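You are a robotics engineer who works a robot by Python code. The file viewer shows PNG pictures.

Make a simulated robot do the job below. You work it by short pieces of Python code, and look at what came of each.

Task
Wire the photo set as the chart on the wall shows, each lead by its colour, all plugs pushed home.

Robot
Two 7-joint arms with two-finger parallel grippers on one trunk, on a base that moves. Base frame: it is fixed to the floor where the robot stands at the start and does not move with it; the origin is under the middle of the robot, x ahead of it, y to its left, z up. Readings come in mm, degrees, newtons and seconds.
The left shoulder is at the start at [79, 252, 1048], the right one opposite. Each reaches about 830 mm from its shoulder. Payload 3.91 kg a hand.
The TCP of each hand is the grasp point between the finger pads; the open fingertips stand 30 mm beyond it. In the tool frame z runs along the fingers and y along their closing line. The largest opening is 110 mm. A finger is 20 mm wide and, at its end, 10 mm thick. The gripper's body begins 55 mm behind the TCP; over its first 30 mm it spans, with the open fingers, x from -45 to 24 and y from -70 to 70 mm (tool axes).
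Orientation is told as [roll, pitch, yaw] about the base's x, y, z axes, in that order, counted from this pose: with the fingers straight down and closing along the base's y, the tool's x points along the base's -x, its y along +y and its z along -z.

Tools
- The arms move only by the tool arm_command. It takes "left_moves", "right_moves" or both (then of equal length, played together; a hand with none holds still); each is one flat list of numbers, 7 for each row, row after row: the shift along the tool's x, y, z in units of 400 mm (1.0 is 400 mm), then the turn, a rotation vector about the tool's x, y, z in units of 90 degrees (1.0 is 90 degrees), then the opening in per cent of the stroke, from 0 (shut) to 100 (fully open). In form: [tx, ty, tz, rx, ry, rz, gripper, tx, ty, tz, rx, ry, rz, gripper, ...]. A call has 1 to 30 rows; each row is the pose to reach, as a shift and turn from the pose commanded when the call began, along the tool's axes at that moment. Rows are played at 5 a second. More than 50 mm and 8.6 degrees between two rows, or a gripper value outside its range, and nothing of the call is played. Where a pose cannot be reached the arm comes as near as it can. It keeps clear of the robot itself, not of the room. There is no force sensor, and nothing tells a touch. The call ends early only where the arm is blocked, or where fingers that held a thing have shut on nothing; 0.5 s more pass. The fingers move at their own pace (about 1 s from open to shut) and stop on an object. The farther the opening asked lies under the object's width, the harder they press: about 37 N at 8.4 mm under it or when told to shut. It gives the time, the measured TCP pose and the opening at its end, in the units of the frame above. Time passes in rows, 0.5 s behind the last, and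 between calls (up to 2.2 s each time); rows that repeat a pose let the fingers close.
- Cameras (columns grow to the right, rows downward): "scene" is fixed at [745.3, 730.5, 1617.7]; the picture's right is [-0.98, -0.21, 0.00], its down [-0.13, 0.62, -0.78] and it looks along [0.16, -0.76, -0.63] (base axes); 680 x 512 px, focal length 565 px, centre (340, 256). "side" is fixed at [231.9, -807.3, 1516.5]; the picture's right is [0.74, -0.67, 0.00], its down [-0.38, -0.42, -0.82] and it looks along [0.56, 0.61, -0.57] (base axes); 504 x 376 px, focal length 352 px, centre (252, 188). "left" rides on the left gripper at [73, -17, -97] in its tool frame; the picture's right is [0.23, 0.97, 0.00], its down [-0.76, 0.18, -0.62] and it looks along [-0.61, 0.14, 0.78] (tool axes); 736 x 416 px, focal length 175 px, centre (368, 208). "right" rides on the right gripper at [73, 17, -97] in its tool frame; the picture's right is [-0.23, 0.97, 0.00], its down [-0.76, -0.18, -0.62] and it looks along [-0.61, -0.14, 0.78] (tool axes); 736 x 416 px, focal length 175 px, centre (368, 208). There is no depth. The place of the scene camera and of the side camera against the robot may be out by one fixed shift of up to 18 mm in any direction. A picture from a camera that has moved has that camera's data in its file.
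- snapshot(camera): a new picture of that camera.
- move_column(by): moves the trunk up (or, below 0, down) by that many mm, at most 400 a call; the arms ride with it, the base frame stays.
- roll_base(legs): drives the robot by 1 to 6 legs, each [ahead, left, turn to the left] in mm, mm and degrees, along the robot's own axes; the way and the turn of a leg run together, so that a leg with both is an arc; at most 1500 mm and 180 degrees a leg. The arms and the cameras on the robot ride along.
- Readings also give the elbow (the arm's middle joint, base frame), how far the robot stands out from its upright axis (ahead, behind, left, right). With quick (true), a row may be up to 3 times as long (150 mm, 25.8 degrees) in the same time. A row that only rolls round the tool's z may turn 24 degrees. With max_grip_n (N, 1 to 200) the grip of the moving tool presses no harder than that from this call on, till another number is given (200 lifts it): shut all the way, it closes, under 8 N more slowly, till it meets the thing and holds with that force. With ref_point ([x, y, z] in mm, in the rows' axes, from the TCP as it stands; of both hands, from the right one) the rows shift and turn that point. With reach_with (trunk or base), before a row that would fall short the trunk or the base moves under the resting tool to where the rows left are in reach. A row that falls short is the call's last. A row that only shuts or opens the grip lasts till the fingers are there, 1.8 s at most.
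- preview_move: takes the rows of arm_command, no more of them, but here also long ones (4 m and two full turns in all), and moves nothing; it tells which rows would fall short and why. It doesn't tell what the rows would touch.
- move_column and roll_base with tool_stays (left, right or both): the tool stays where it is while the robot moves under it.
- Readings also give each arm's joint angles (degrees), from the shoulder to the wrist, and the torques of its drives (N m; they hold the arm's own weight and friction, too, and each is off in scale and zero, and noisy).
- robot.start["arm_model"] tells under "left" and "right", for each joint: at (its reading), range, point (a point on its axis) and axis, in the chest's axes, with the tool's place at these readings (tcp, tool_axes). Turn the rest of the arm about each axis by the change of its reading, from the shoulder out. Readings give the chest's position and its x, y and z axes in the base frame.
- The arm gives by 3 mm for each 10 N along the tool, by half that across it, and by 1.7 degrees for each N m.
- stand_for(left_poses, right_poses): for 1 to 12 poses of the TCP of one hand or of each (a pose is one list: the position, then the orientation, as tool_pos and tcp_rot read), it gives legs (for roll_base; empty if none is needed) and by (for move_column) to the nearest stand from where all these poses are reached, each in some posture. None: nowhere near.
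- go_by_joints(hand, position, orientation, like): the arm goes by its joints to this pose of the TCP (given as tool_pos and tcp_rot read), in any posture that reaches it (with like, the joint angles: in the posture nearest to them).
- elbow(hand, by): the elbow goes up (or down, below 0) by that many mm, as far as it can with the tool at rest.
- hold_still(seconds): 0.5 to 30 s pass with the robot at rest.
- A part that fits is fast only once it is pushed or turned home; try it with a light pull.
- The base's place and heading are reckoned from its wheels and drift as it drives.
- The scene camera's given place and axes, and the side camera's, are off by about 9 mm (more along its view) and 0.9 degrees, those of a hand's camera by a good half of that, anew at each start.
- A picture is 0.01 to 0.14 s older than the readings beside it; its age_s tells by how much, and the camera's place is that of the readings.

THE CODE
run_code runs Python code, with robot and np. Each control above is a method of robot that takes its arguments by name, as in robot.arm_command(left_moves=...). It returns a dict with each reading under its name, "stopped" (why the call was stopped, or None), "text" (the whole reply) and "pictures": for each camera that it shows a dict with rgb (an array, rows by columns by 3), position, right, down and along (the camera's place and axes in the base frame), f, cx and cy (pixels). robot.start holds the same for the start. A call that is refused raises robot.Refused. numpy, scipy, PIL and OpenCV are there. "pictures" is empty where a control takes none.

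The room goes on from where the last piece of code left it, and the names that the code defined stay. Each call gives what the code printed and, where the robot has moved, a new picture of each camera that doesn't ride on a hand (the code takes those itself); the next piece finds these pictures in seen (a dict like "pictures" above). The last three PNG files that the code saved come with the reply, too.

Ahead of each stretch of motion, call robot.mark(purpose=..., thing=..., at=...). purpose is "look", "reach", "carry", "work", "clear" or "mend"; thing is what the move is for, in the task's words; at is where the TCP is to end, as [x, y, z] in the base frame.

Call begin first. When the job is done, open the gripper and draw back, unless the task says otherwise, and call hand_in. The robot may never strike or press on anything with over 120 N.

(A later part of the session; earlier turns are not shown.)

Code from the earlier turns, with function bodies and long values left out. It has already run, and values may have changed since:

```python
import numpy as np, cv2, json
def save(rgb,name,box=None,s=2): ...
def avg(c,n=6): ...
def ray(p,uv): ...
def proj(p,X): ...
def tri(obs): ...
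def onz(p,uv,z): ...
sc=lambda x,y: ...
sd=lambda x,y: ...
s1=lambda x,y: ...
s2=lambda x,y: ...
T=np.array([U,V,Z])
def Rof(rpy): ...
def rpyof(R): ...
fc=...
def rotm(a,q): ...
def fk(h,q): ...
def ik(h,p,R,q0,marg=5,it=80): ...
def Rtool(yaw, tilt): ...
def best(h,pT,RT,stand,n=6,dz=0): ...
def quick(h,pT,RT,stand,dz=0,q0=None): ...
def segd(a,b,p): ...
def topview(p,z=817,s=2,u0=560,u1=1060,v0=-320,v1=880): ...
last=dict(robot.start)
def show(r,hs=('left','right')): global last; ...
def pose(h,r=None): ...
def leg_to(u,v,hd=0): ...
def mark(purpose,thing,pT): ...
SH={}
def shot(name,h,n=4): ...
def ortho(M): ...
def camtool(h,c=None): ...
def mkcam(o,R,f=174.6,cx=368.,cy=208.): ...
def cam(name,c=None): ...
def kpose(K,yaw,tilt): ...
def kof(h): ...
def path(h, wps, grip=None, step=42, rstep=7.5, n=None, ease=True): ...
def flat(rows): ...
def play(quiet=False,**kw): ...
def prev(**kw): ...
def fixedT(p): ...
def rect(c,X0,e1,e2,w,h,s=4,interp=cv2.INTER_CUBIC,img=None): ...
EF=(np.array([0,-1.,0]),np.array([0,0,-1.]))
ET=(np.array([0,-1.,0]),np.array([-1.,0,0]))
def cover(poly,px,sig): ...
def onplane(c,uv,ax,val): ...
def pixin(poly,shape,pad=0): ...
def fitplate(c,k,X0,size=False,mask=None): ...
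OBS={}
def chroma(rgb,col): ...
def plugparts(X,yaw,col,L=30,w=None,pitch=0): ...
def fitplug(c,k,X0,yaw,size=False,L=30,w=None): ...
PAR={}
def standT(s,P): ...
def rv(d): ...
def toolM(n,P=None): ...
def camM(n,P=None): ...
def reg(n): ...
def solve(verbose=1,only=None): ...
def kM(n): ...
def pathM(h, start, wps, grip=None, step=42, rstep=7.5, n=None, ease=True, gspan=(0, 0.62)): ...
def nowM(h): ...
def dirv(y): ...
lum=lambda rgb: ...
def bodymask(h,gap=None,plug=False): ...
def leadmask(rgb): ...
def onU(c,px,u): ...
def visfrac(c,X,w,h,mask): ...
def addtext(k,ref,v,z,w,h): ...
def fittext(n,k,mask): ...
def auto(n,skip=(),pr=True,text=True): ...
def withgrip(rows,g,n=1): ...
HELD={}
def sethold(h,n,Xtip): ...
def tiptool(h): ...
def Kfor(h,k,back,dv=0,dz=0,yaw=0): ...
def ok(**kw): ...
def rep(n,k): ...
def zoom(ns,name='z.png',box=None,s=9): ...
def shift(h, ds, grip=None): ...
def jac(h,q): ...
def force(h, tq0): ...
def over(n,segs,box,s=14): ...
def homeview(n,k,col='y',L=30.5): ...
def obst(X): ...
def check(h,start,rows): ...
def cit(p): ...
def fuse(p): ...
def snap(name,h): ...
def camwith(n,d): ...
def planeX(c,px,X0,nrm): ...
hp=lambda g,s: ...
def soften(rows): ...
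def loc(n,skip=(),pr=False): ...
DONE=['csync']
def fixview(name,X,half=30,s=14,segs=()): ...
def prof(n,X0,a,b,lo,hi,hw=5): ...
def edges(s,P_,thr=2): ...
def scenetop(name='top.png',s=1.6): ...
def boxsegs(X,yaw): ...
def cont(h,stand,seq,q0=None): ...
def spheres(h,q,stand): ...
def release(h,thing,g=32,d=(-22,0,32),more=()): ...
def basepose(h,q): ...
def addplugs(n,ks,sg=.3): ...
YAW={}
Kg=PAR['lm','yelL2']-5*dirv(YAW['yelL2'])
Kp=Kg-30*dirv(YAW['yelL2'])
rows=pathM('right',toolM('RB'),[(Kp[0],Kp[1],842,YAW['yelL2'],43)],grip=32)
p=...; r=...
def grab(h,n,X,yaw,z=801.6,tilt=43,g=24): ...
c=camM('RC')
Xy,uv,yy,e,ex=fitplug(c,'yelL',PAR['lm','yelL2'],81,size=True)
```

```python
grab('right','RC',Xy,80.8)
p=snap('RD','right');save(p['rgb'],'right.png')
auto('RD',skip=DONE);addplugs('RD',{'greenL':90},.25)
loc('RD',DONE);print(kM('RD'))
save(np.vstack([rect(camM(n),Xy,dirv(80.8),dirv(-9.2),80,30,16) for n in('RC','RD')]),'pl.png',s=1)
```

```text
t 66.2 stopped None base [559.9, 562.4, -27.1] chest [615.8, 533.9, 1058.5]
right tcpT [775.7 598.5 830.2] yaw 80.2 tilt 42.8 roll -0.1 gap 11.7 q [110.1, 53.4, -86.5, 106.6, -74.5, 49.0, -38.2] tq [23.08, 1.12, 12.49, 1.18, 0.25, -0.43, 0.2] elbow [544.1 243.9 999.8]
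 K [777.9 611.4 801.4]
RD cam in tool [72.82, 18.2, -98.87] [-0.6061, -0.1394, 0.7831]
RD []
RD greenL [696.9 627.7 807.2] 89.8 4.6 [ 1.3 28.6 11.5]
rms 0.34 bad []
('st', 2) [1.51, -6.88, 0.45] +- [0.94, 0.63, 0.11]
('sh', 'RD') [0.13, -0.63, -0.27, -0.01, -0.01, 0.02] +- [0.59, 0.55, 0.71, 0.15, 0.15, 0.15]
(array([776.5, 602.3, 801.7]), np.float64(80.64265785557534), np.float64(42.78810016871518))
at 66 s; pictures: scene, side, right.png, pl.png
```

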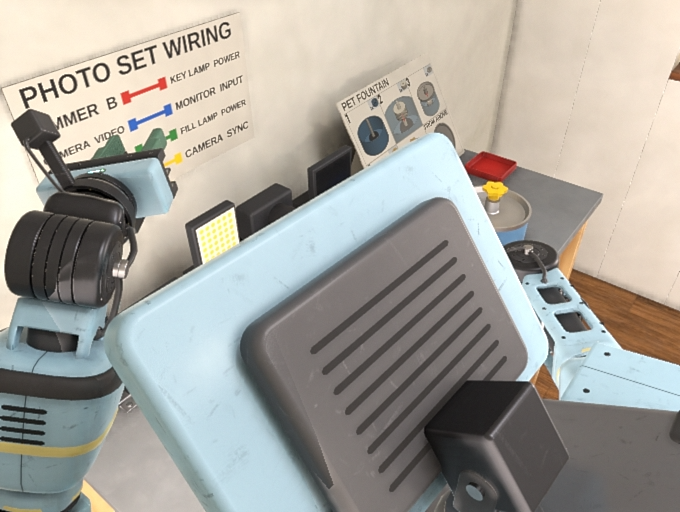

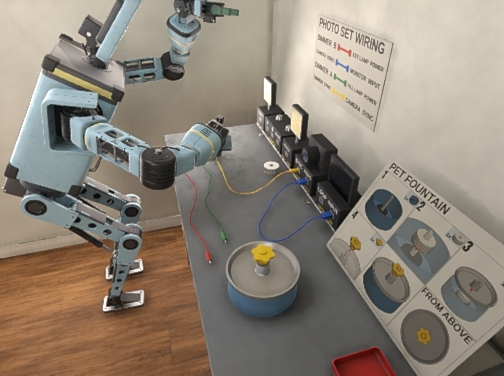

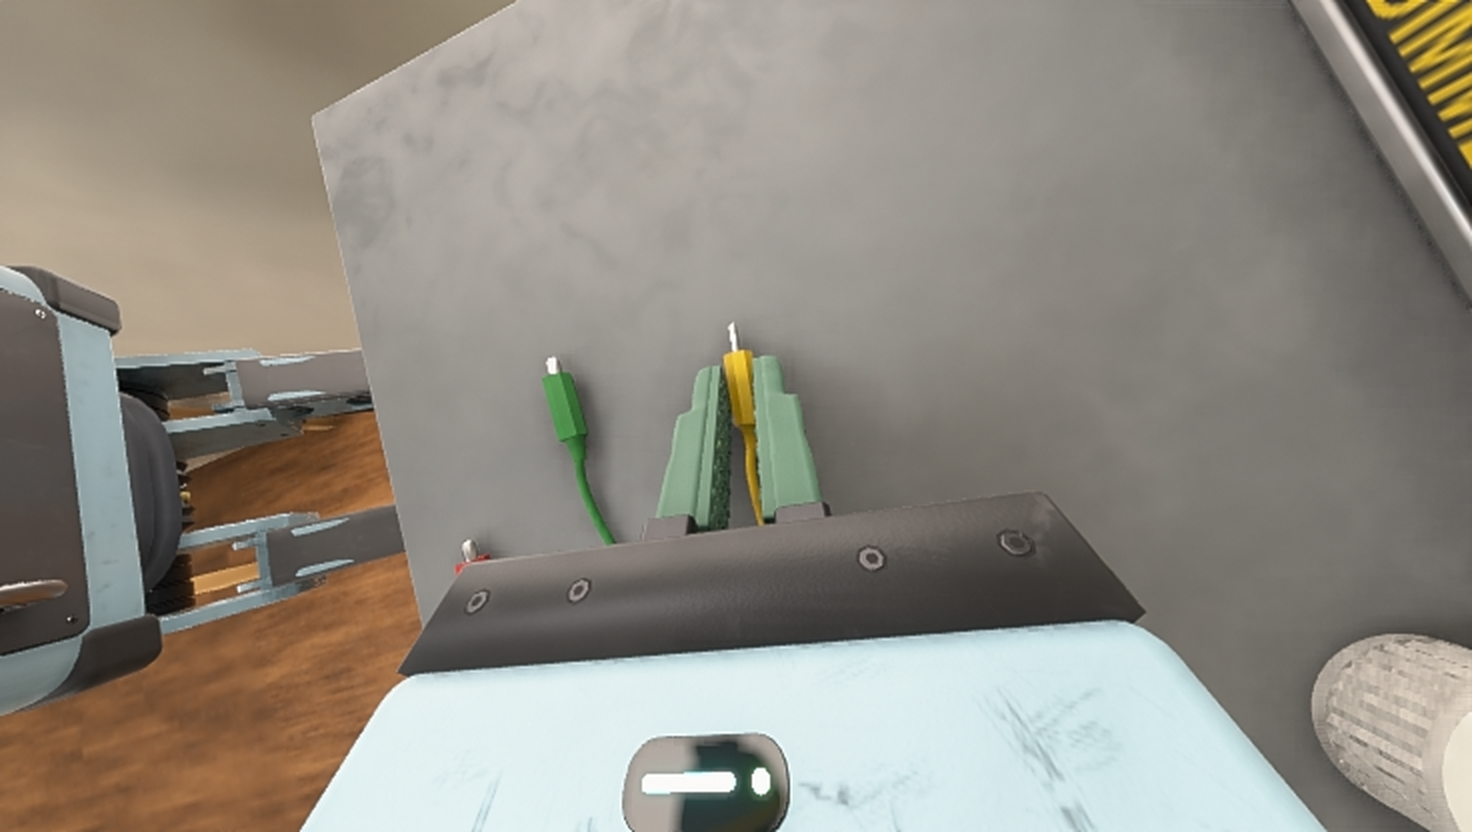

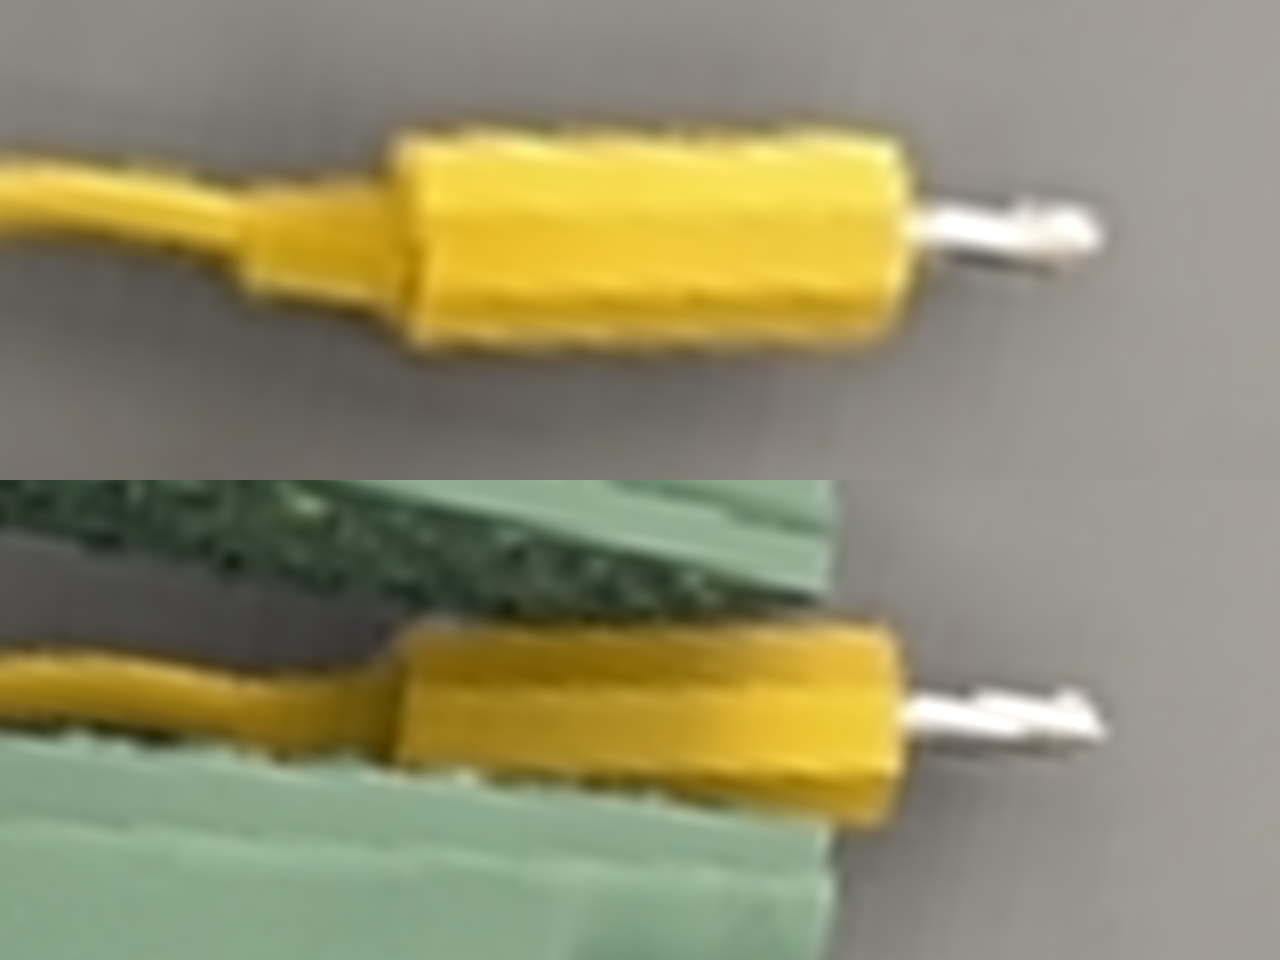

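```python
sethold('right','RD',Xy+29.1*dirv(80.8)+.1*dirv(-9.2));HELD['right']=(*HELD['right'],-0.4)
OBS['RD','tcL']=(np.array([312/2,119/2]),.5)
m=np.ones((416,736),bool)
for k in('tDIM','tMER'):
    X2,uv,e=fittext('RD',k,m);print(k,X2-PAR['lm',k],e)
    if e<.45 and k=='tDIM': OBS['RD',k]=(uv,.4)
solve(0);print(kM('RD'),tiptool('right'))
w=Kfor('right','dsync',-14);mark('carry','yellow lead plug to DIMMER SYNC',kpose(w[:3],*w[3:])[0])
w=Kfor('right','dsync',14);K,y0,t0=kM('RD')
rows=pathM('right',toolM('RD'),[(K[0]+8,K[1]-3,830,76,t0),(910,562,850,12,t0),w]);check('right',toolM('RD'),rows)
if ok(right=rows):
    r=play(right=soften(rows));tq0=np.array(last['right_joint torques'])
    p=snap('RE','right');loc('RE',DONE,True);rep('RE','dsync');save(p['rgb'],'right.png');zoom(['RD','RE'],s=11)
    save(rect(camM('RE'),(1016.9,600,855),*EF,500,110,3),'face.png',s=1)
```

```text
tDIM [ 0.  -0.1 -0.1] 0.13185169341188135
tMER [ 0.  -0.1 -0. ] 0.14218883625372528
rms 0.42 bad [('fingright', [-0.0, -0.8, -0.5, -1.1, 0.1, -1.6, -0.9, -0.2, 0.7, 0.6, -0.7, 3.0, 0.9, 1.1])]
('st', 2) [1.51, -6.82, 0.44] +- [1.27, 0.89, 0.17]
('sh', 'RD') [0.22, -0.56, -0.11, 0.04, 0.02, 0.02] +- [0.59, 0.53, 0.49, 0.13, 0.11, 0.11]
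(array([776.6, 602.4, 801.9]), np.float64(80.62967946872756), np.float64(42.83248499254217)) (array([18. , -0.4, 49.2]), np.float64(42.83248499254217))
rows 12 joint margin 31 {'f_dev': 33, 'f_table': 21}
every row is in reach
t 69.3 stopped None base [559.9, 562.4, -27.1] chest [616.9, 533.7, 1059.8]
right tcpT [958.3 557.8 872.4] yaw -0.3 tilt 42.9 roll -0.3 gap 11.7 q [118.0, 34.3, -88.5, 88.0, -131.0, 64.4, 62.2] tq [29.99, 0.09, 12.3, 0.44, -0.71, -0.34, 0.16] elbow [ 615.1  329.  1021.4]
 K [971.4 557.9 843.6]
RE cam in tool [73.94, 17.06, -97.82] [-0.6079, -0.1416, 0.7813]
RE [('fill', [0.3, 1.0], 7), ('dsync', [-0.4, 0.8], 6), ('B', [-0.6, 0.7], 8), ('A', [-0.9, 0.6], 8), ('key', [-0.9, 0.5], 10), ('tCAM', [-16.2, 0.5], 0.94), ('tFILL', [0.2, 2.0], 0.6), ('tDIM', [3.0, -5.0], 0.99), ('tMER', [-0.5, 0.6], 0.85)]
rms 0.31 bad []
('st', 2) [1.38, -6.74, 0.44] +- [0.67, 0.44, 0.08]
('sh', 'RE') [-0.24, 0.25, -0.03, -0.01, 0.0, -0.04] +- [0.44, 0.48, 0.19, 0.05, 0.15, 0.08]
RE tip - socket [-13.24, 0.59, -0.47] yaw 0.07 pitch 0.06 roll -0.28
at 69 s; pictures: scene, side, right.png, z.png, face.png
```

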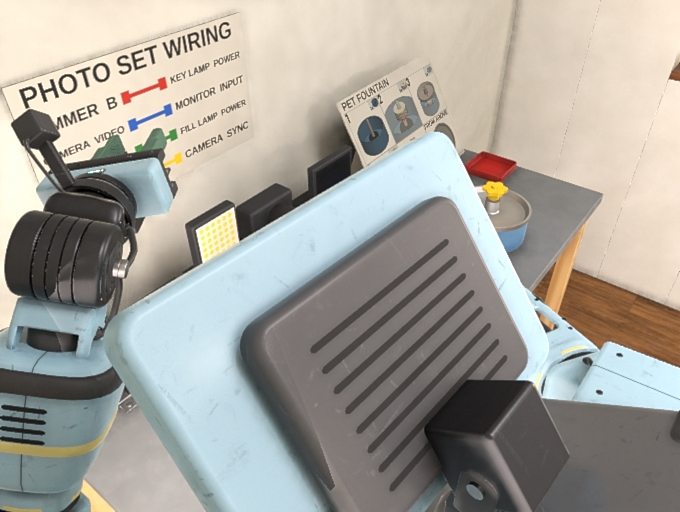

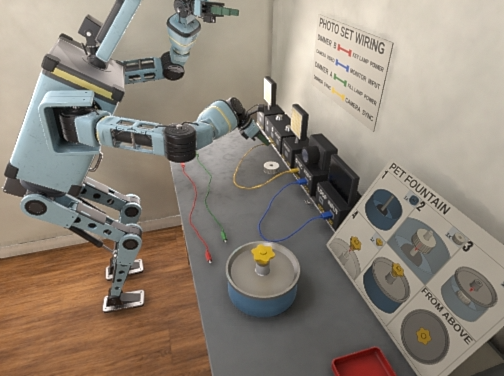

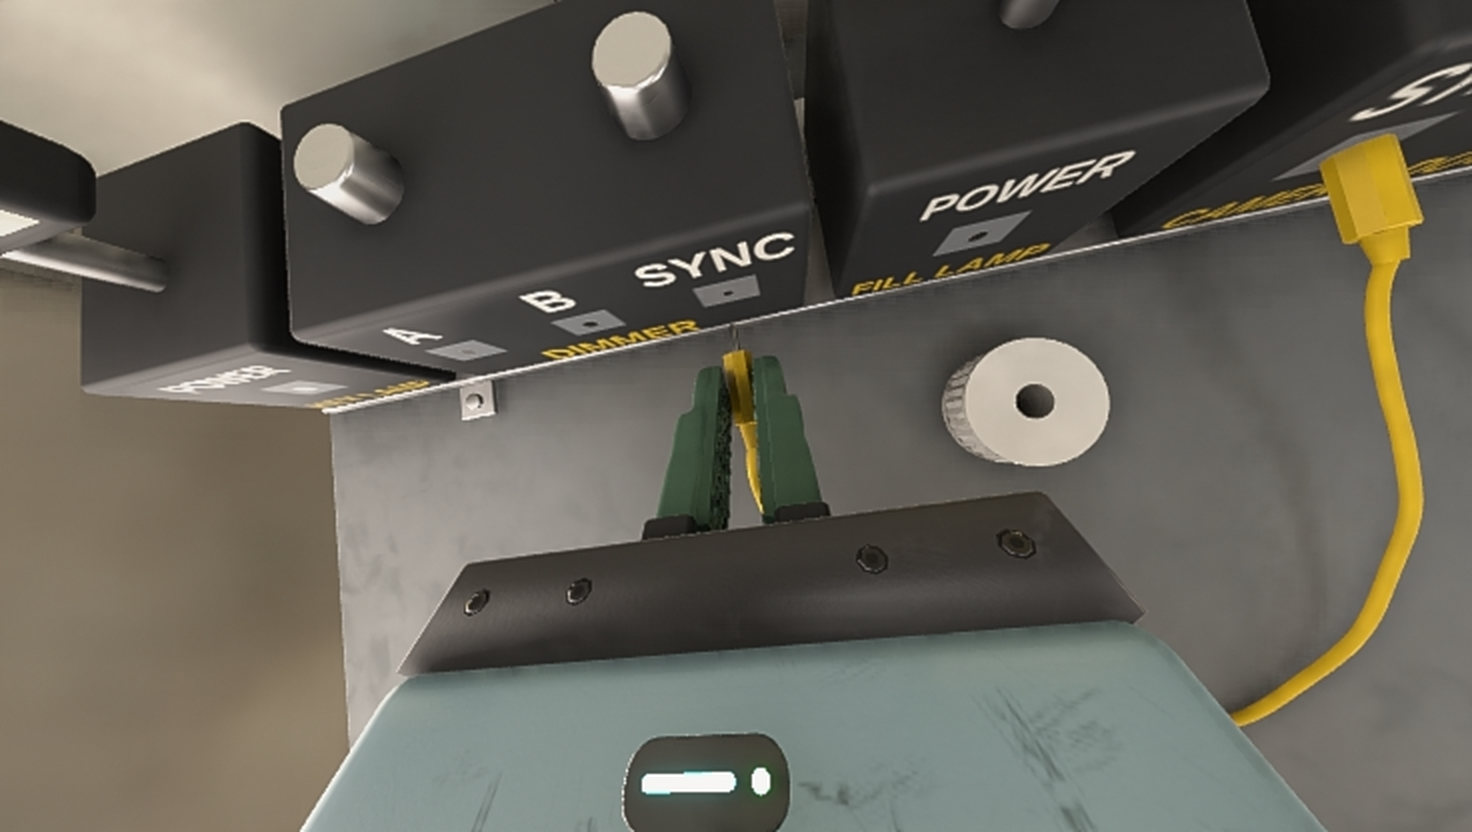

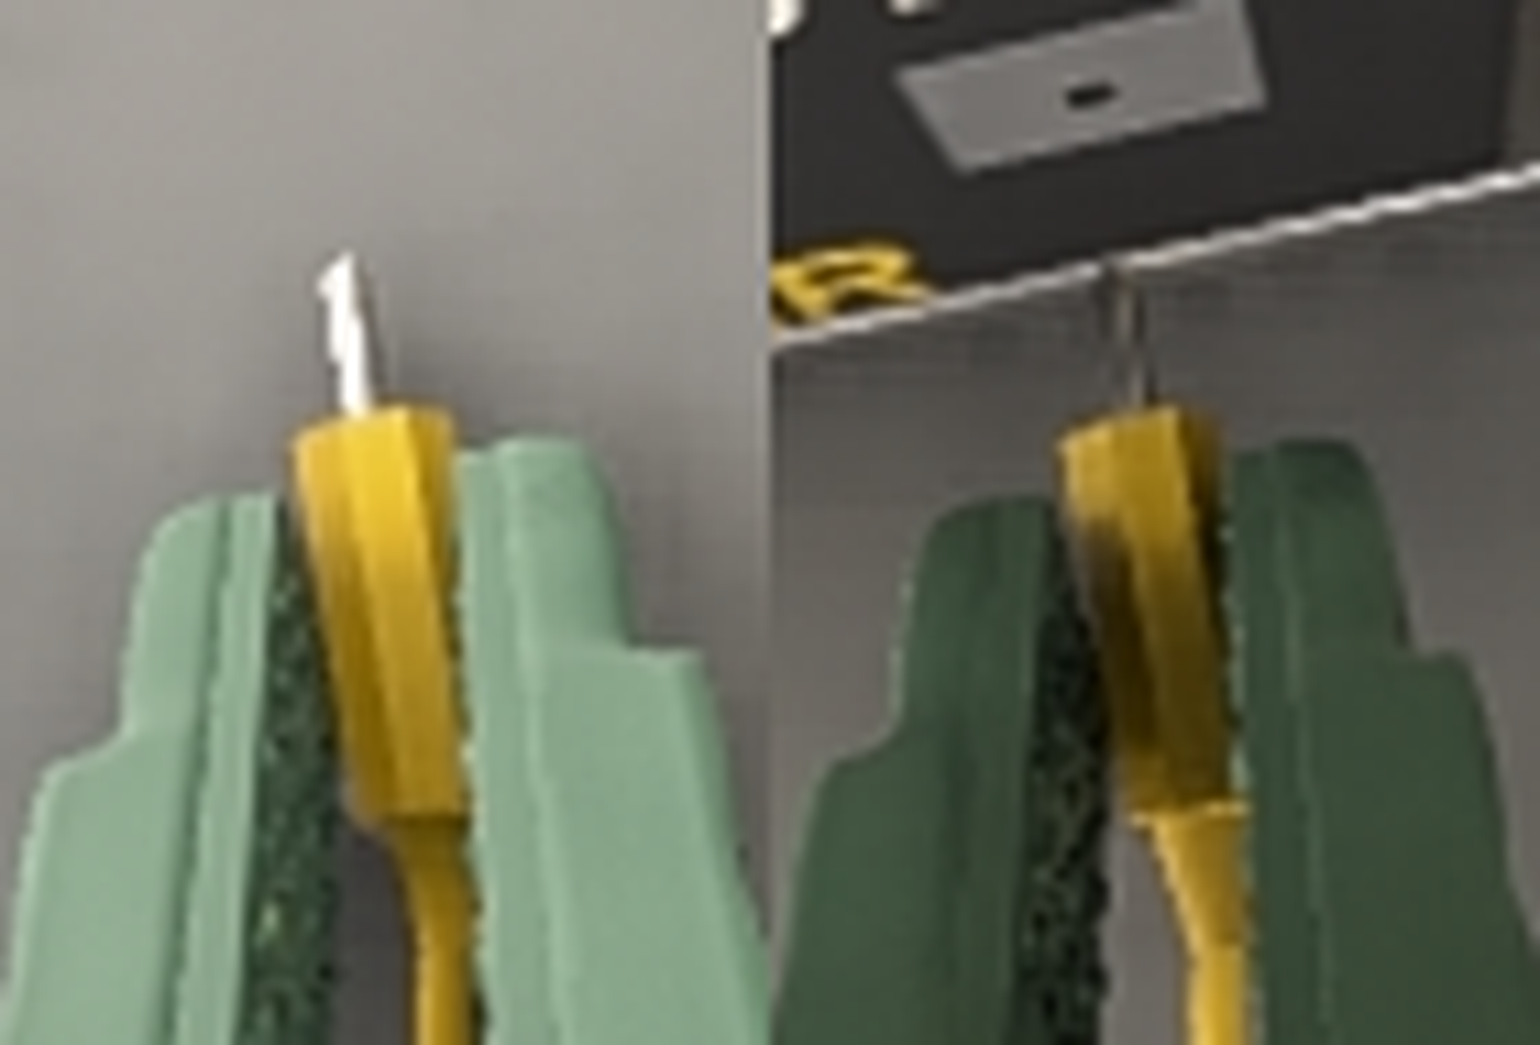

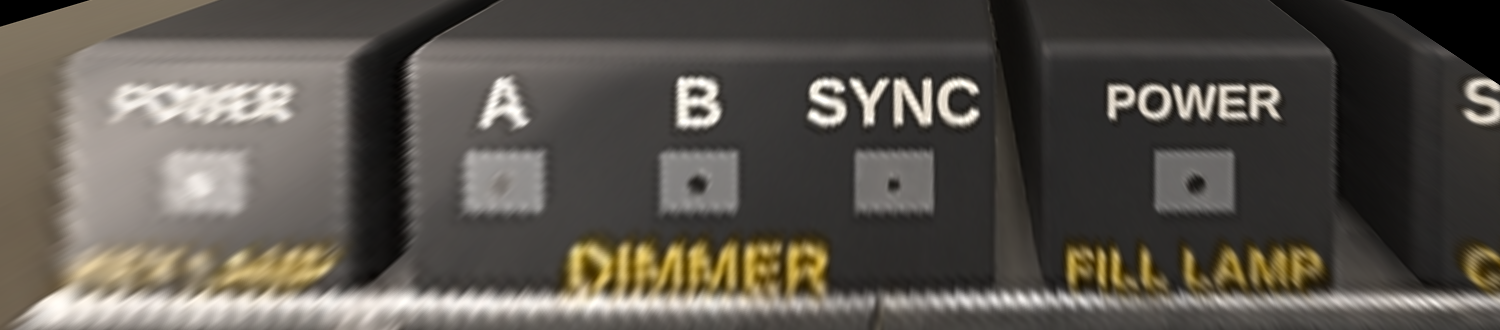

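```python
addtext('tSYNCd','RE',PAR['lm','dsync'][1],875.5,62,22);addtext('tB','RE',PAR['lm','B'][1],875.5,28,22);addtext('tA','RE',PAR['lm','A'][1],875.5,28,22);addtext('tPOWf','RE',PAR['lm','fill'][1],875.5,66,20)
OBS['RE','filter']=(np.array([1035/2,401/2]),.4);OBS['RE','screw2']=(np.array([477/2,400/2]),.6)
OBS['RE','knob1']=(np.array([325/2,157/2]),.5);OBS['RE','knob2']=(np.array([632/2,50/2]),.5)
solve(1);rep('RE','dsync')
w=Kfor('right','dsync',-14);mark('work','yellow lead plug into DIMMER SYNC',kpose(w[:3],*w[3:])[0])
r=play(right=pathM('right',toolM('RE'),[Kfor('right','dsync',2.5)],n=2));tq0=np.array(last['right_joint torques'])
p=snap('RF','right');loc('RF',DONE+['dsync']);rep('RF','dsync');zoom(['RE','RF'],s=11)
```

```text
rms 0.42 bad [('fingright', [-0.0, -0.8, -0.5, -1.1, 0.1, -1.7, -0.9, -0.3, 0.7, 0.6, -0.7, 2.9, 0.9, 1.1])]
('cal', 'left') [0.46, 1.61, 2.12, 0.38, 0.13, -0.32] +- [0.34, 0.16, 0.51, 0.06, 0.07, 0.06]
('cal', 'right') [5.16, -1.17, 4.46, 0.28, 0.03, -0.43] +- [0.42, 0.25, 0.53, 0.08, 0.12, 0.09]
('g', 0) [1016.82, 849.71, 1016.88, 807.31] +- [0.3, 0.61, 0.3, 0.63]
('fg', 0) [-0.52, 0.77, -0.3] +- [0.1, 0.16, 0.27]
('st', 2) [1.29, -6.6, 0.43] +- [1.01, 0.73, 0.13]
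('sh', 'RE') [-0.17, 0.19, 0.01, -0.01, 0.0, -0.03] +- [0.55, 0.56, 0.41, 0.09, 0.14, 0.1]
RE tip - socket [-13.28, 0.6, -0.41] yaw 0.07 pitch 0.06 roll -0.28
t 70.1 stopped None base [559.9, 562.4, -27.1] chest [617.0, 533.8, 1059.8]
right tcpT [969.3 557.6 873.7] yaw -0.3 tilt 43.0 roll 0.1 gap 11.6 q [118.1, 33.0, -88.4, 85.1, -130.7, 63.6, 60.7] tq [30.12, 0.22, 12.07, 0.55, -0.75, -0.35, 0.2] elbow [ 622.   336.2 1025.7]
 K [982.5 557.5 844.9]
RF cam in tool [72.92, 16.25, -97.42] [-0.606, -0.1413, 0.7829]
rms 0.27 bad []
('st', 2) [1.04, -6.7, 0.41] +- [0.58, 0.38, 0.07]
('sh', 'RF') [-0.3, -0.23, -0.15, -0.05, -0.02, -0.06] +- [0.39, 0.41, 0.12, 0.04, 0.12, 0.07]
RF tip - socket [-2.67, 0.16, 0.39] yaw 0.08 pitch 0.18 roll 0.12
at 70 s; pictures: scene, side, z.png
```

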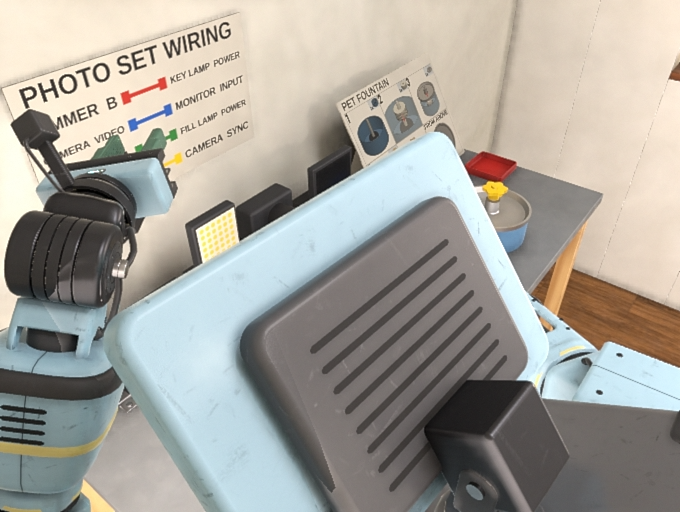

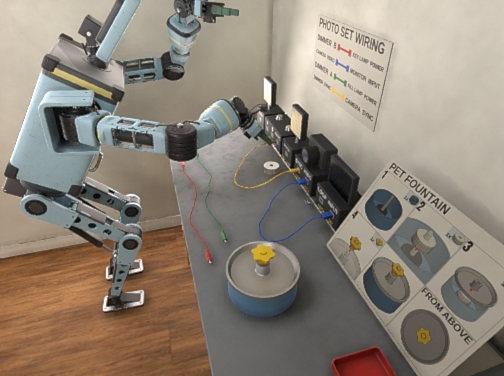

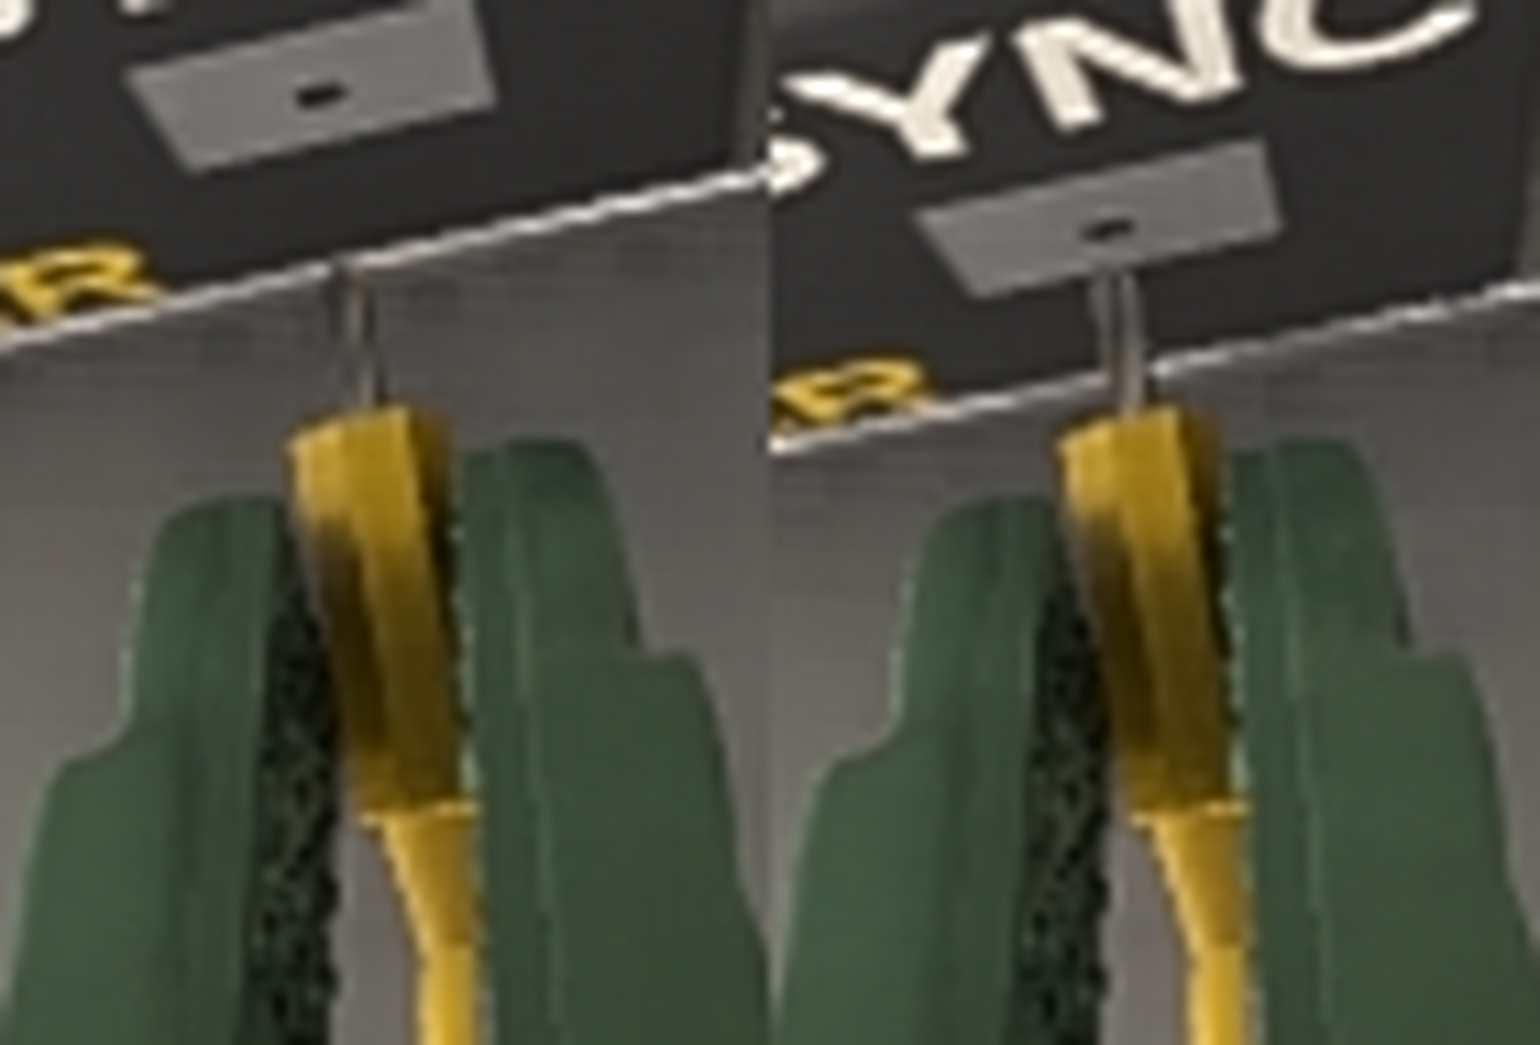

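```python
def off(n,k):
    p,R=toolM(n);return p+R@tiptool(SH[n]['h'])[0]-PAR['lm',k]
def insert(h,n0,k,depth,over_=6):
    o=off(n0,k);tq0=np.array(last[h+'_joint torques']);d1=5.5-o[0];cv,cz=-o[1]*.8,-o[2]*.8+.1
    m=max(3,int(np.ceil(d1/3)))
    play(**{h:shift(h,[(d1*(i+1)/m,cv,cz) for i in range(m)])});F=force(h,tq0)
    n1=n0+'1';snap(n1,h);loc(n1,DONE+[k]);rep(n1,k);ns=[n0,n1]
    if off(n1,k)[0]>2 and F[0]<9:
        d2=depth+over_-5.5;m=int(np.ceil(d2/3))
        play(**{h:shift(h,[(d2*(i+1)/m,0,-1.0*((i+1)/m)**2) for i in range(m)])});force(h,tq0)
        n2=n0+'2';snap(n2,h);loc(n2,DONE+[k]);rep(n2,k);ns=[n1,n2]
    zoom(ns,s=11);return tq0
tq0=insert('right','RF','dsync',14.2)
```

```text
t 71.0 stopped None base [559.9, 562.5, -27.1] chest [616.7, 534.0, 1059.9]
right tcpT [976.9 556.9 873. ] yaw -0.1 tilt 43.0 roll -0.1 gap 11.6 q [118.0, 32.1, -88.2, 82.8, -130.1, 62.7, 59.3] tq [30.81, 0.16, 12.36, 0.26, -1.14, -0.33, 0.25] elbow [ 626.5  344.  1019.2]
 K [990.1 556.9 844.2]
force [ 1.2 -0.2  0.6] res [0.04, -0.25, -0.08, 0.02, -0.15, 0.14, 0.05]
RF1 cam in tool [73.67, 16.72, -98.69] [-0.6075, -0.1396, 0.782]
rms 0.28 bad []
('st', 2) [0.86, -6.65, 0.4] +- [0.52, 0.34, 0.06]
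('sh', 'RF1') [-0.36, 0.29, -0.33, -0.13, 0.0, -0.1] +- [0.35, 0.36, 0.11, 0.04, 0.12, 0.06]
RF1 tip - socket [4.63, -0.09, 0.15] yaw 0.17 pitch 0.16 roll 0.06
t 72.3 stopped None base [559.8, 562.5, -27.1] chest [616.9, 535.1, 1058.5]
right tcpT [985.9 556.8 873.1] yaw -0.2 tilt 42.6 roll 0.1 gap 11.6 q [118.0, 30.3, -87.9, 78.8, -128.8, 61.9, 56.9] tq [32.05, 0.36, 12.4, -1.93, -2.09, -0.97, 0.17] elbow [ 629.9  353.5 1023. ]
 K [998.8 556.7 844.2]
force [11.1 -0.  -1.5] res [0.73, -0.54, -0.26, -0.21, -0.15, 0.26, -0.03]
RF2 cam in tool [74.73, 15.03, -98.76] [-0.6062, -0.1422, 0.7825]
rms 0.29 bad []
('st', 2) [0.85, -6.69, 0.38] +- [0.48, 0.31, 0.06]
('sh', 'RF2') [0.42, -0.17, -0.6, -0.08, 0.01, -0.07] +- [0.32, 0.33, 0.09, 0.04, 0.12, 0.06]
RF2 tip - socket [14.59, 0.08, -0.01] yaw 0.14 pitch -0.25 roll 0.15
at 72 s; pictures: scene, side, z.png
```

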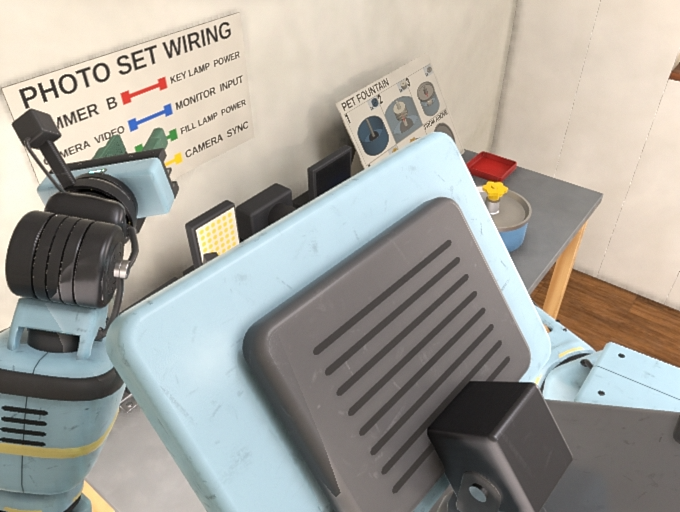

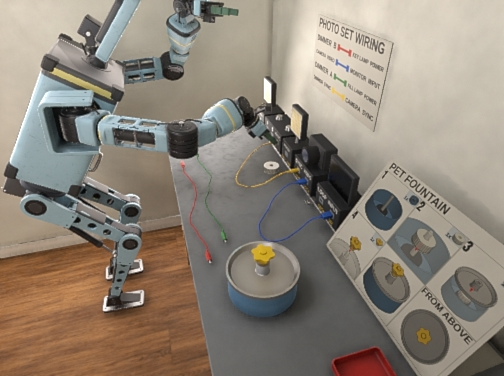

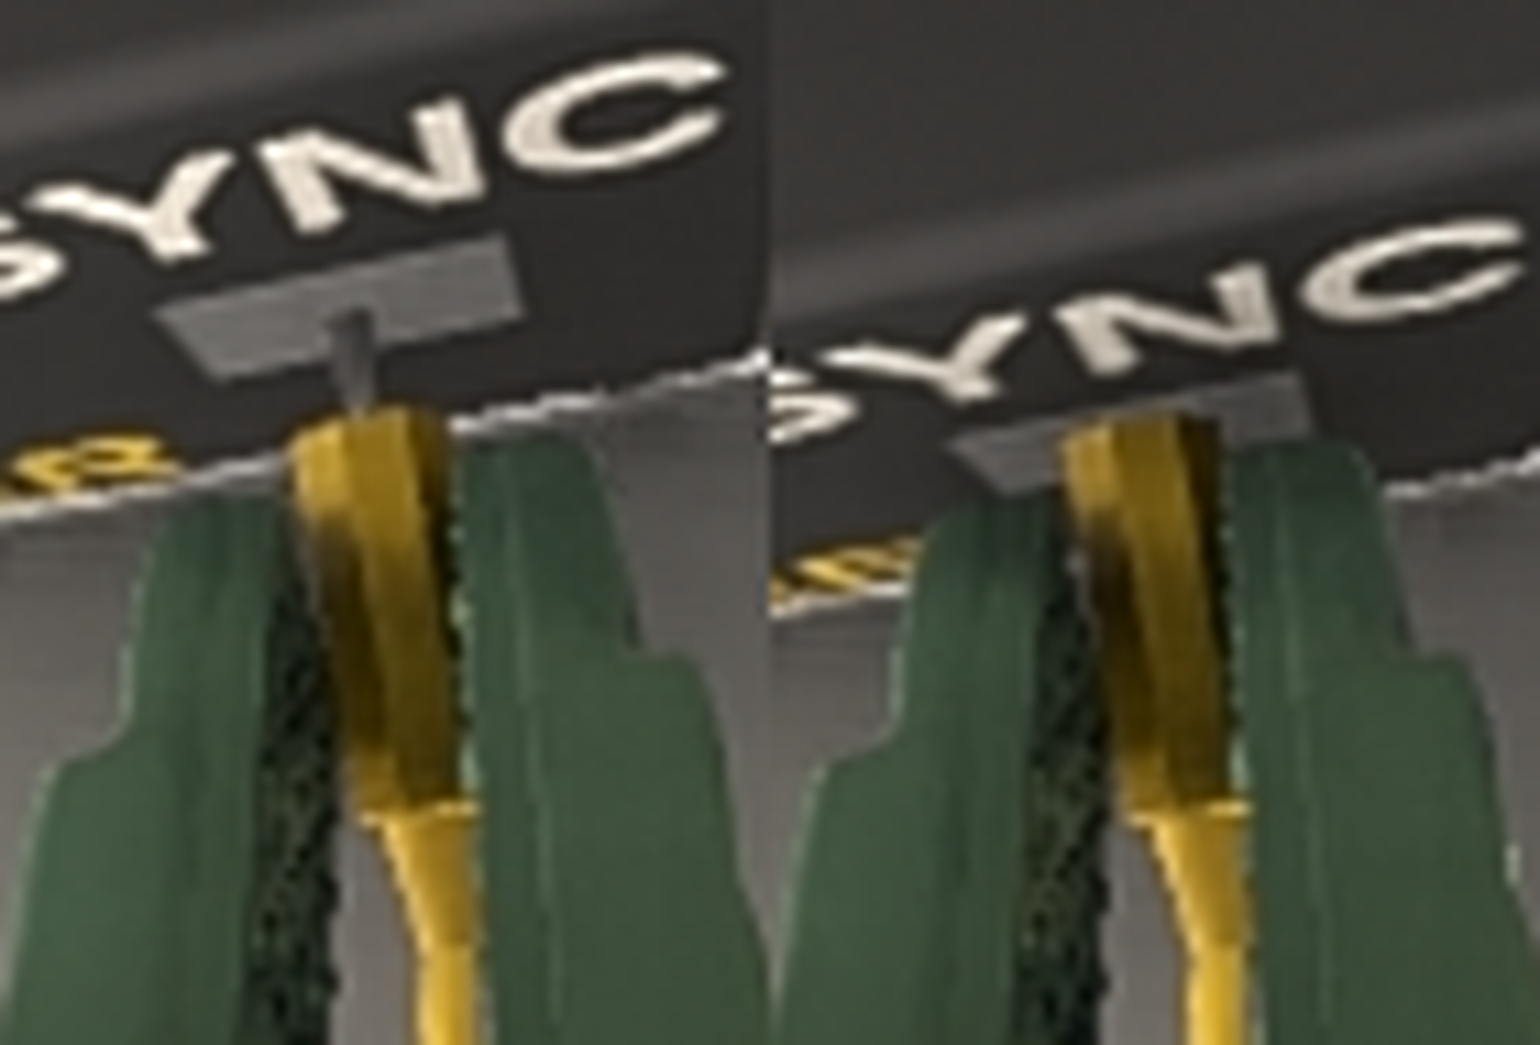

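```python
def pull(h,n0,k,tq0,d=8.2):
    play(**{h:shift(h,[(-d/2,0,.7),(-d,0,1.3)])});force(h,tq0)
    n=n0+'3';snap(n,h);loc(n,DONE+[k]);rep(n,k)
    return off(n0+'2',k)[0]-off(n,k)[0]<.45
def pregrasp(h,n,k,yaw,via,thing,X=None,back=28,z=836,g=30):
    X=PAR['lm',k] if X is None else X;Kg=X-5*dirv(yaw);mark('reach',thing,kpose((Kg[0],Kg[1],802),yaw,43)[0]);Kp=Kg-back*dirv(yaw)
    rows=pathM(h,nowM(h),list(via)+[(Kp[0],Kp[1],z,yaw,43)],grip=g);check(h,nowM(h),rows)
    if ok(**{h:rows}):
        play(**{h:soften(rows)});p=snap(n,h);save(p['rgb'],h+'.png');return True
if pull('right','RF','dsync',tq0):
    DONE.append('dsync');release('right','yellow lead plug in DIMMER SYNC',g=30)
    if pregrasp('right','RG','greenL',89.7,[(880,555,885,20,43)],'green lead, left plug'):
        addplugs('RG',{'greenL':90},.25);loc('RG',DONE,True);print(kM('RG'))
        save(rect(camM('RG'),PAR['lm','greenL'],dirv(90),dirv(0),80,30,16),'pl.png',s=1)
```

```text
t 73.0 stopped None base [560.2, 562.3, -27.1] chest [617.4, 534.8, 1059.5]
right tcpT [985.4 556.8 872.6] yaw -0.0 tilt 43.4 roll -0.1 gap 11.6 q [117.8, 31.1, -87.8, 80.3, -130.0, 61.9, 58.0] tq [29.93, 0.47, 11.66, 1.51, -0.3, 0.14, 0.23] elbow [ 626.7  349.2 1021.4]
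 K [998.8 556.8 843.9]
force [-5.5 -0.7  1. ] res [0.2, 0.07, -0.15, 0.11, -0.02, -0.04, 0.03]
RF3 cam in tool [74.65, 15.54, -97.07] [-0.6071, -0.1394, 0.7823]
rms 0.32 bad []
('st', 2) [0.74, -6.69, 0.36] +- [0.45, 0.29, 0.05]
('sh', 'RF3') [0.05, 0.03, -0.0, -0.19, 0.06, -0.14] +- [0.3, 0.31, 0.09, 0.04, 0.12, 0.06]
RF3 tip - socket [14.56, 0.09, 0.14] yaw 0.19 pitch 0.51 roll 0.11
t 74.3 stopped None base [559.9, 562.4, -27.1] chest [615.8, 534.0, 1058.5]
right tcpT [960.8 556.2 905.1] yaw -0.2 tilt 42.9 roll 0.3 gap 32.4 q [120.3, 34.0, -86.5, 87.5, -128.5, 67.3, 59.4] tq [30.65, -0.66, 12.53, 0.48, -0.55, -0.25, 0.15] elbow [ 619.6  332.5 1037. ]
 K [973.9 556.  876.3]
rows 13 joint margin 20 {'f_dev': 47, 'f_table': 35}
every row is in reach
t 77.5 stopped None base [559.9, 562.4, -27.1] chest [616.1, 534.4, 1061.0]
right tcpT [698.  590.4 865.9] yaw 89.3 tilt 43.6 roll -0.0 gap 32.4 q [110.7, 61.6, -83.9, 120.3, -70.5, 53.1, -41.1] tq [19.92, 1.18, 11.32, 1.33, 0.2, -0.48, 0.23] elbow [ 508.2  218.3 1011.9]
 K [698.2 603.8 837.3]
RG cam in tool [73.56, 18.21, -97.04] [-0.6091, -0.1422, 0.7803]
RG greenL [696.5 626.9 807.3] 89.7 4.3 [ 1.4 28.  11.9]
RG []
rms 0.32 bad []
('st', 2) [0.8, -6.7, 0.36] +- [0.44, 0.28, 0.05]
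('sh', 'RG') [0.56, -0.06, -0.06, -0.0, -0.02, -0.01] +- [0.4, 0.44, 0.77, 0.15, 0.15, 0.15]
(array([697.3, 596.1, 837.5]), np.float64(89.64817105596963), np.float64(43.59650772065588))
at 78 s; pictures: scene, side, right.png, pl.png
```

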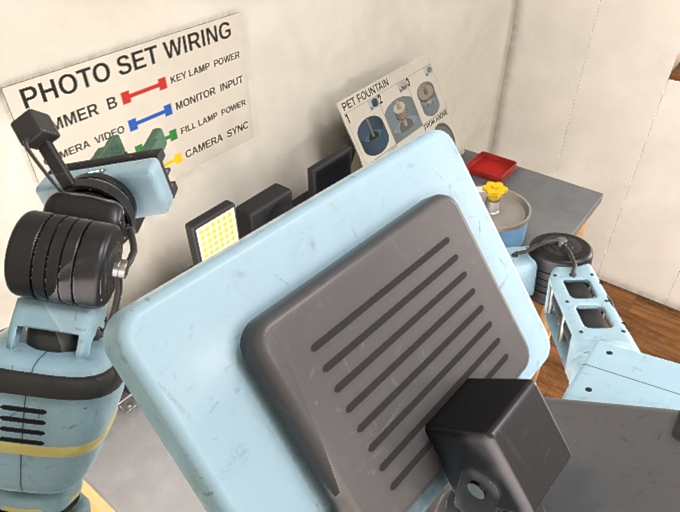

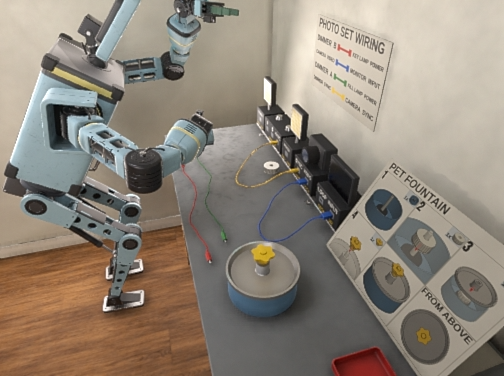

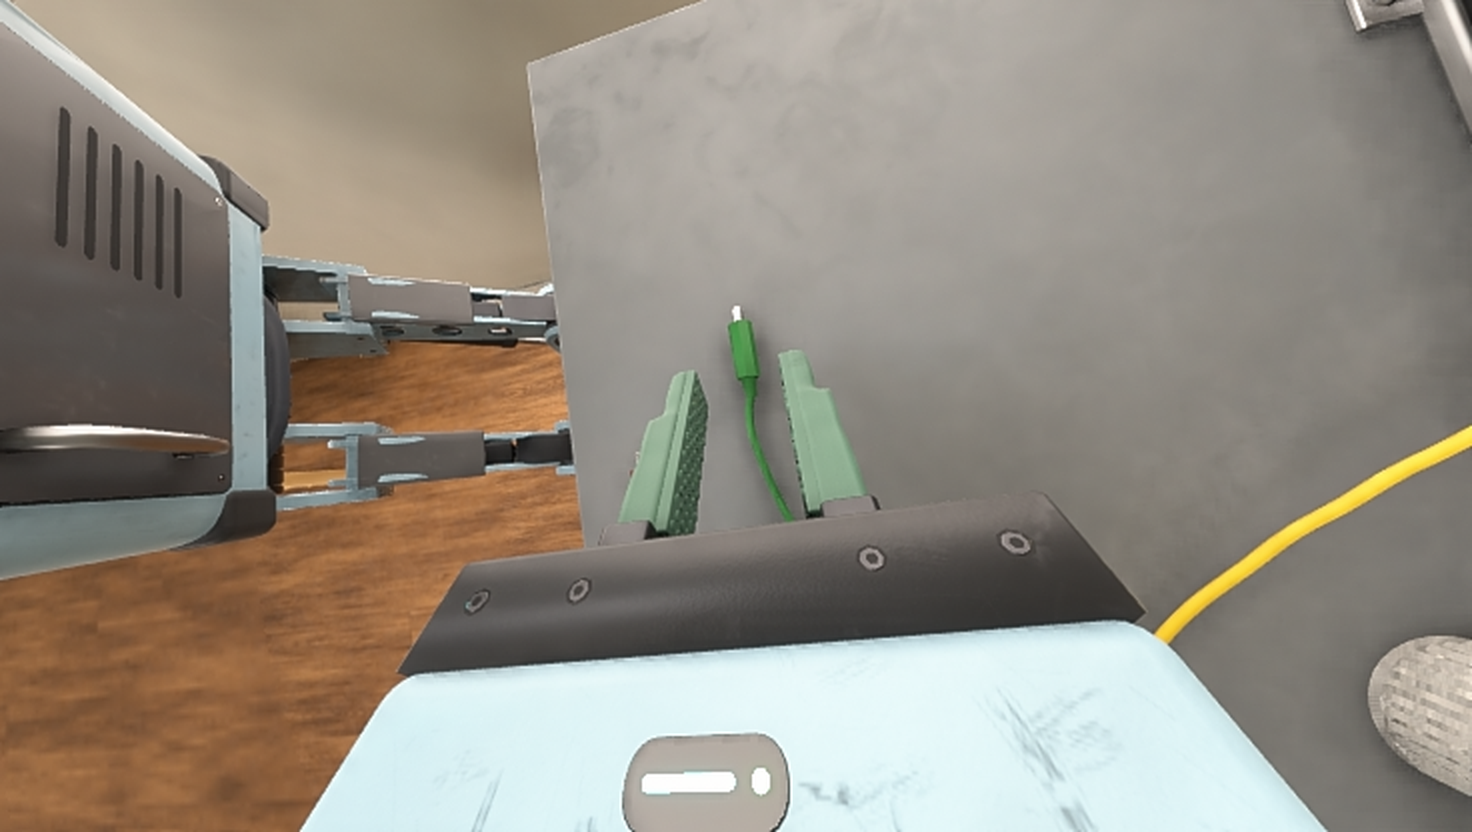

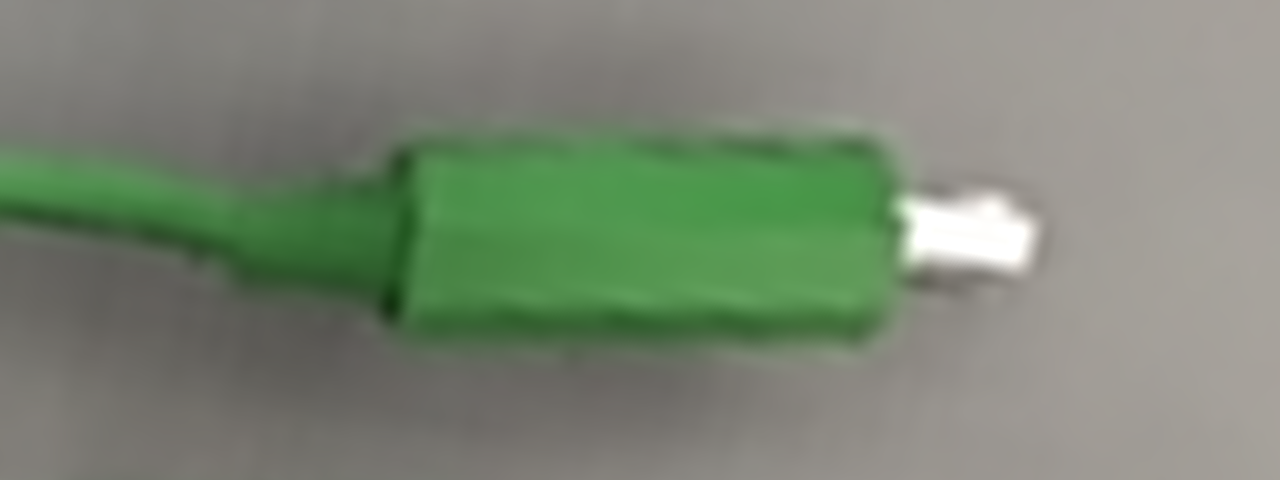

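```python
def tablematch(n,ref,pts_,size=70,mask_gap=None):
    c,cr=camM(n),camM(ref);out=[];zt=PAR['g',0][3]-6.3
    ms=[(bodymask(SH[x]['h'],SH[x]['gap'])&leadmask(SH[x]['rgb'])&(cv2.dilate((chroma(SH[x]['rgb'],'y')>45).astype(np.uint8),np.ones((5,5)))==0))*255. for x in(n,ref)]
    for u,v in pts_:
        X=np.array([u,v,zt])
        if min(rect(cc,X,*ET,size+8,size+8,1,img=m).min() for cc,m in zip((c,cr),ms))<200: continue
        a,b=[hp(lum(rect(cc,X,*ET,size+30,size+30,1)).astype(np.float32),1.3) for cc in(c,cr)]
        M=cv2.matchTemplate(a[11:-11,11:-11],b[15:-15,15:-15],cv2.TM_CCOEFF_NORMED);i,j=np.unravel_index(M.argmax(),M.shape)
        if M.max()<.75 or not(0<i<8 and 0<j<8): continue
        di=(M[i-1,j]-M[i+1,j])/2/(M[i-1,j]-2*M[i,j]+M[i+1,j]);dj=(M[i,j-1]-M[i,j+1])/2/(M[i,j-1]-2*M[i,j]+M[i,j+1])
        d=(j+dj-4)*ET[0]+(i+di-4)*ET[1];k='tb%s_%d_%d'%(ref,u,v)
        PAR['lm',k]=X;OBS[ref,k]=(proj(cr,X),.2);OBS[n,k]=(proj(c,X+d),.3);out.append((u,v,round(float(M.max()),2),d[:2].round(1).tolist()))
    print('table',out)
def relax(n): solve(0,lambda k:k==('sh',n))
GRID=[(u,v) for u in range(640,980,65) for v in range(150,820,65)]
OBS['RG','tcL']=(np.array([527/2,65/2]),.5);tablematch('RG','RC',GRID);relax('RG');print(kM('RG'))
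Xg=PAR['lm','greenL'].copy()
grab('right','RG',Xg,89.7,z=802.3)
p=snap('RH','right');save(p['rgb'],'right.png');tablematch('RH','RC',GRID);relax('RH');print(kM('RH'))
save(np.vstack([rect(camM(n),Xg,dirv(90),dirv(0),80,30,16) for n in('RG','RH')]),'pl.png',s=1)
```

```text
table [(640, 735, 0.89, [-0.5, 0.8]), (640, 800, 0.97, [-0.5, 1.0]), (705, 735, 0.94, [-0.5, 0.7]), (770, 735, 0.94, [-0.0, 0.8]), (835, 735, 0.87, [-0.2, 0.5]), (965, 670, 0.76, [1.1, -0.1])]
rms 0.7 bad []
('sh', 'RG') [0.91, 0.1, -0.8, -0.03, 0.01, 0.03] +- [0.26, 0.22, 0.42, 0.11, 0.07, 0.06]
(array([697.7, 596.2, 836.7]), np.float64(89.69537914441503), np.float64(43.57109626813555))
t 79.2 stopped None base [559.9, 562.4, -27.1] chest [618.1, 535.3, 1058.7]
right tcpT [700.1 616.2 832.1] yaw 89.1 tilt 42.6 roll 0.1 gap 10.9 q [110.1, 57.2, -88.6, 119.7, -76.4, 48.6, -37.6] tq [20.55, 0.65, 11.59, 1.45, 0.24, -0.42, 0.19] elbow [ 527.   233.1 1003.2]
 K [700.3 629.2 803.2]
RH cam in tool [72.88, 16.74, -96.79] [-0.6064, -0.1425, 0.7823]
table [(640, 735, 0.87, [0.6, 1.0]), (705, 735, 0.94, [0.8, 0.7]), (770, 735, 0.9, [0.7, 0.3])]
rms 0.44 bad []
('sh', 'RH') [-0.46, -0.49, -0.15, -0.02, -0.07, 0.12] +- [0.34, 0.37, 0.45, 0.14, 0.13, 0.12]
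(array([697.6, 620.8, 803.1]), np.float64(89.61754058486493), np.float64(42.579992160510095))
at 79 s; pictures: scene, side, right.png, pl.png
```

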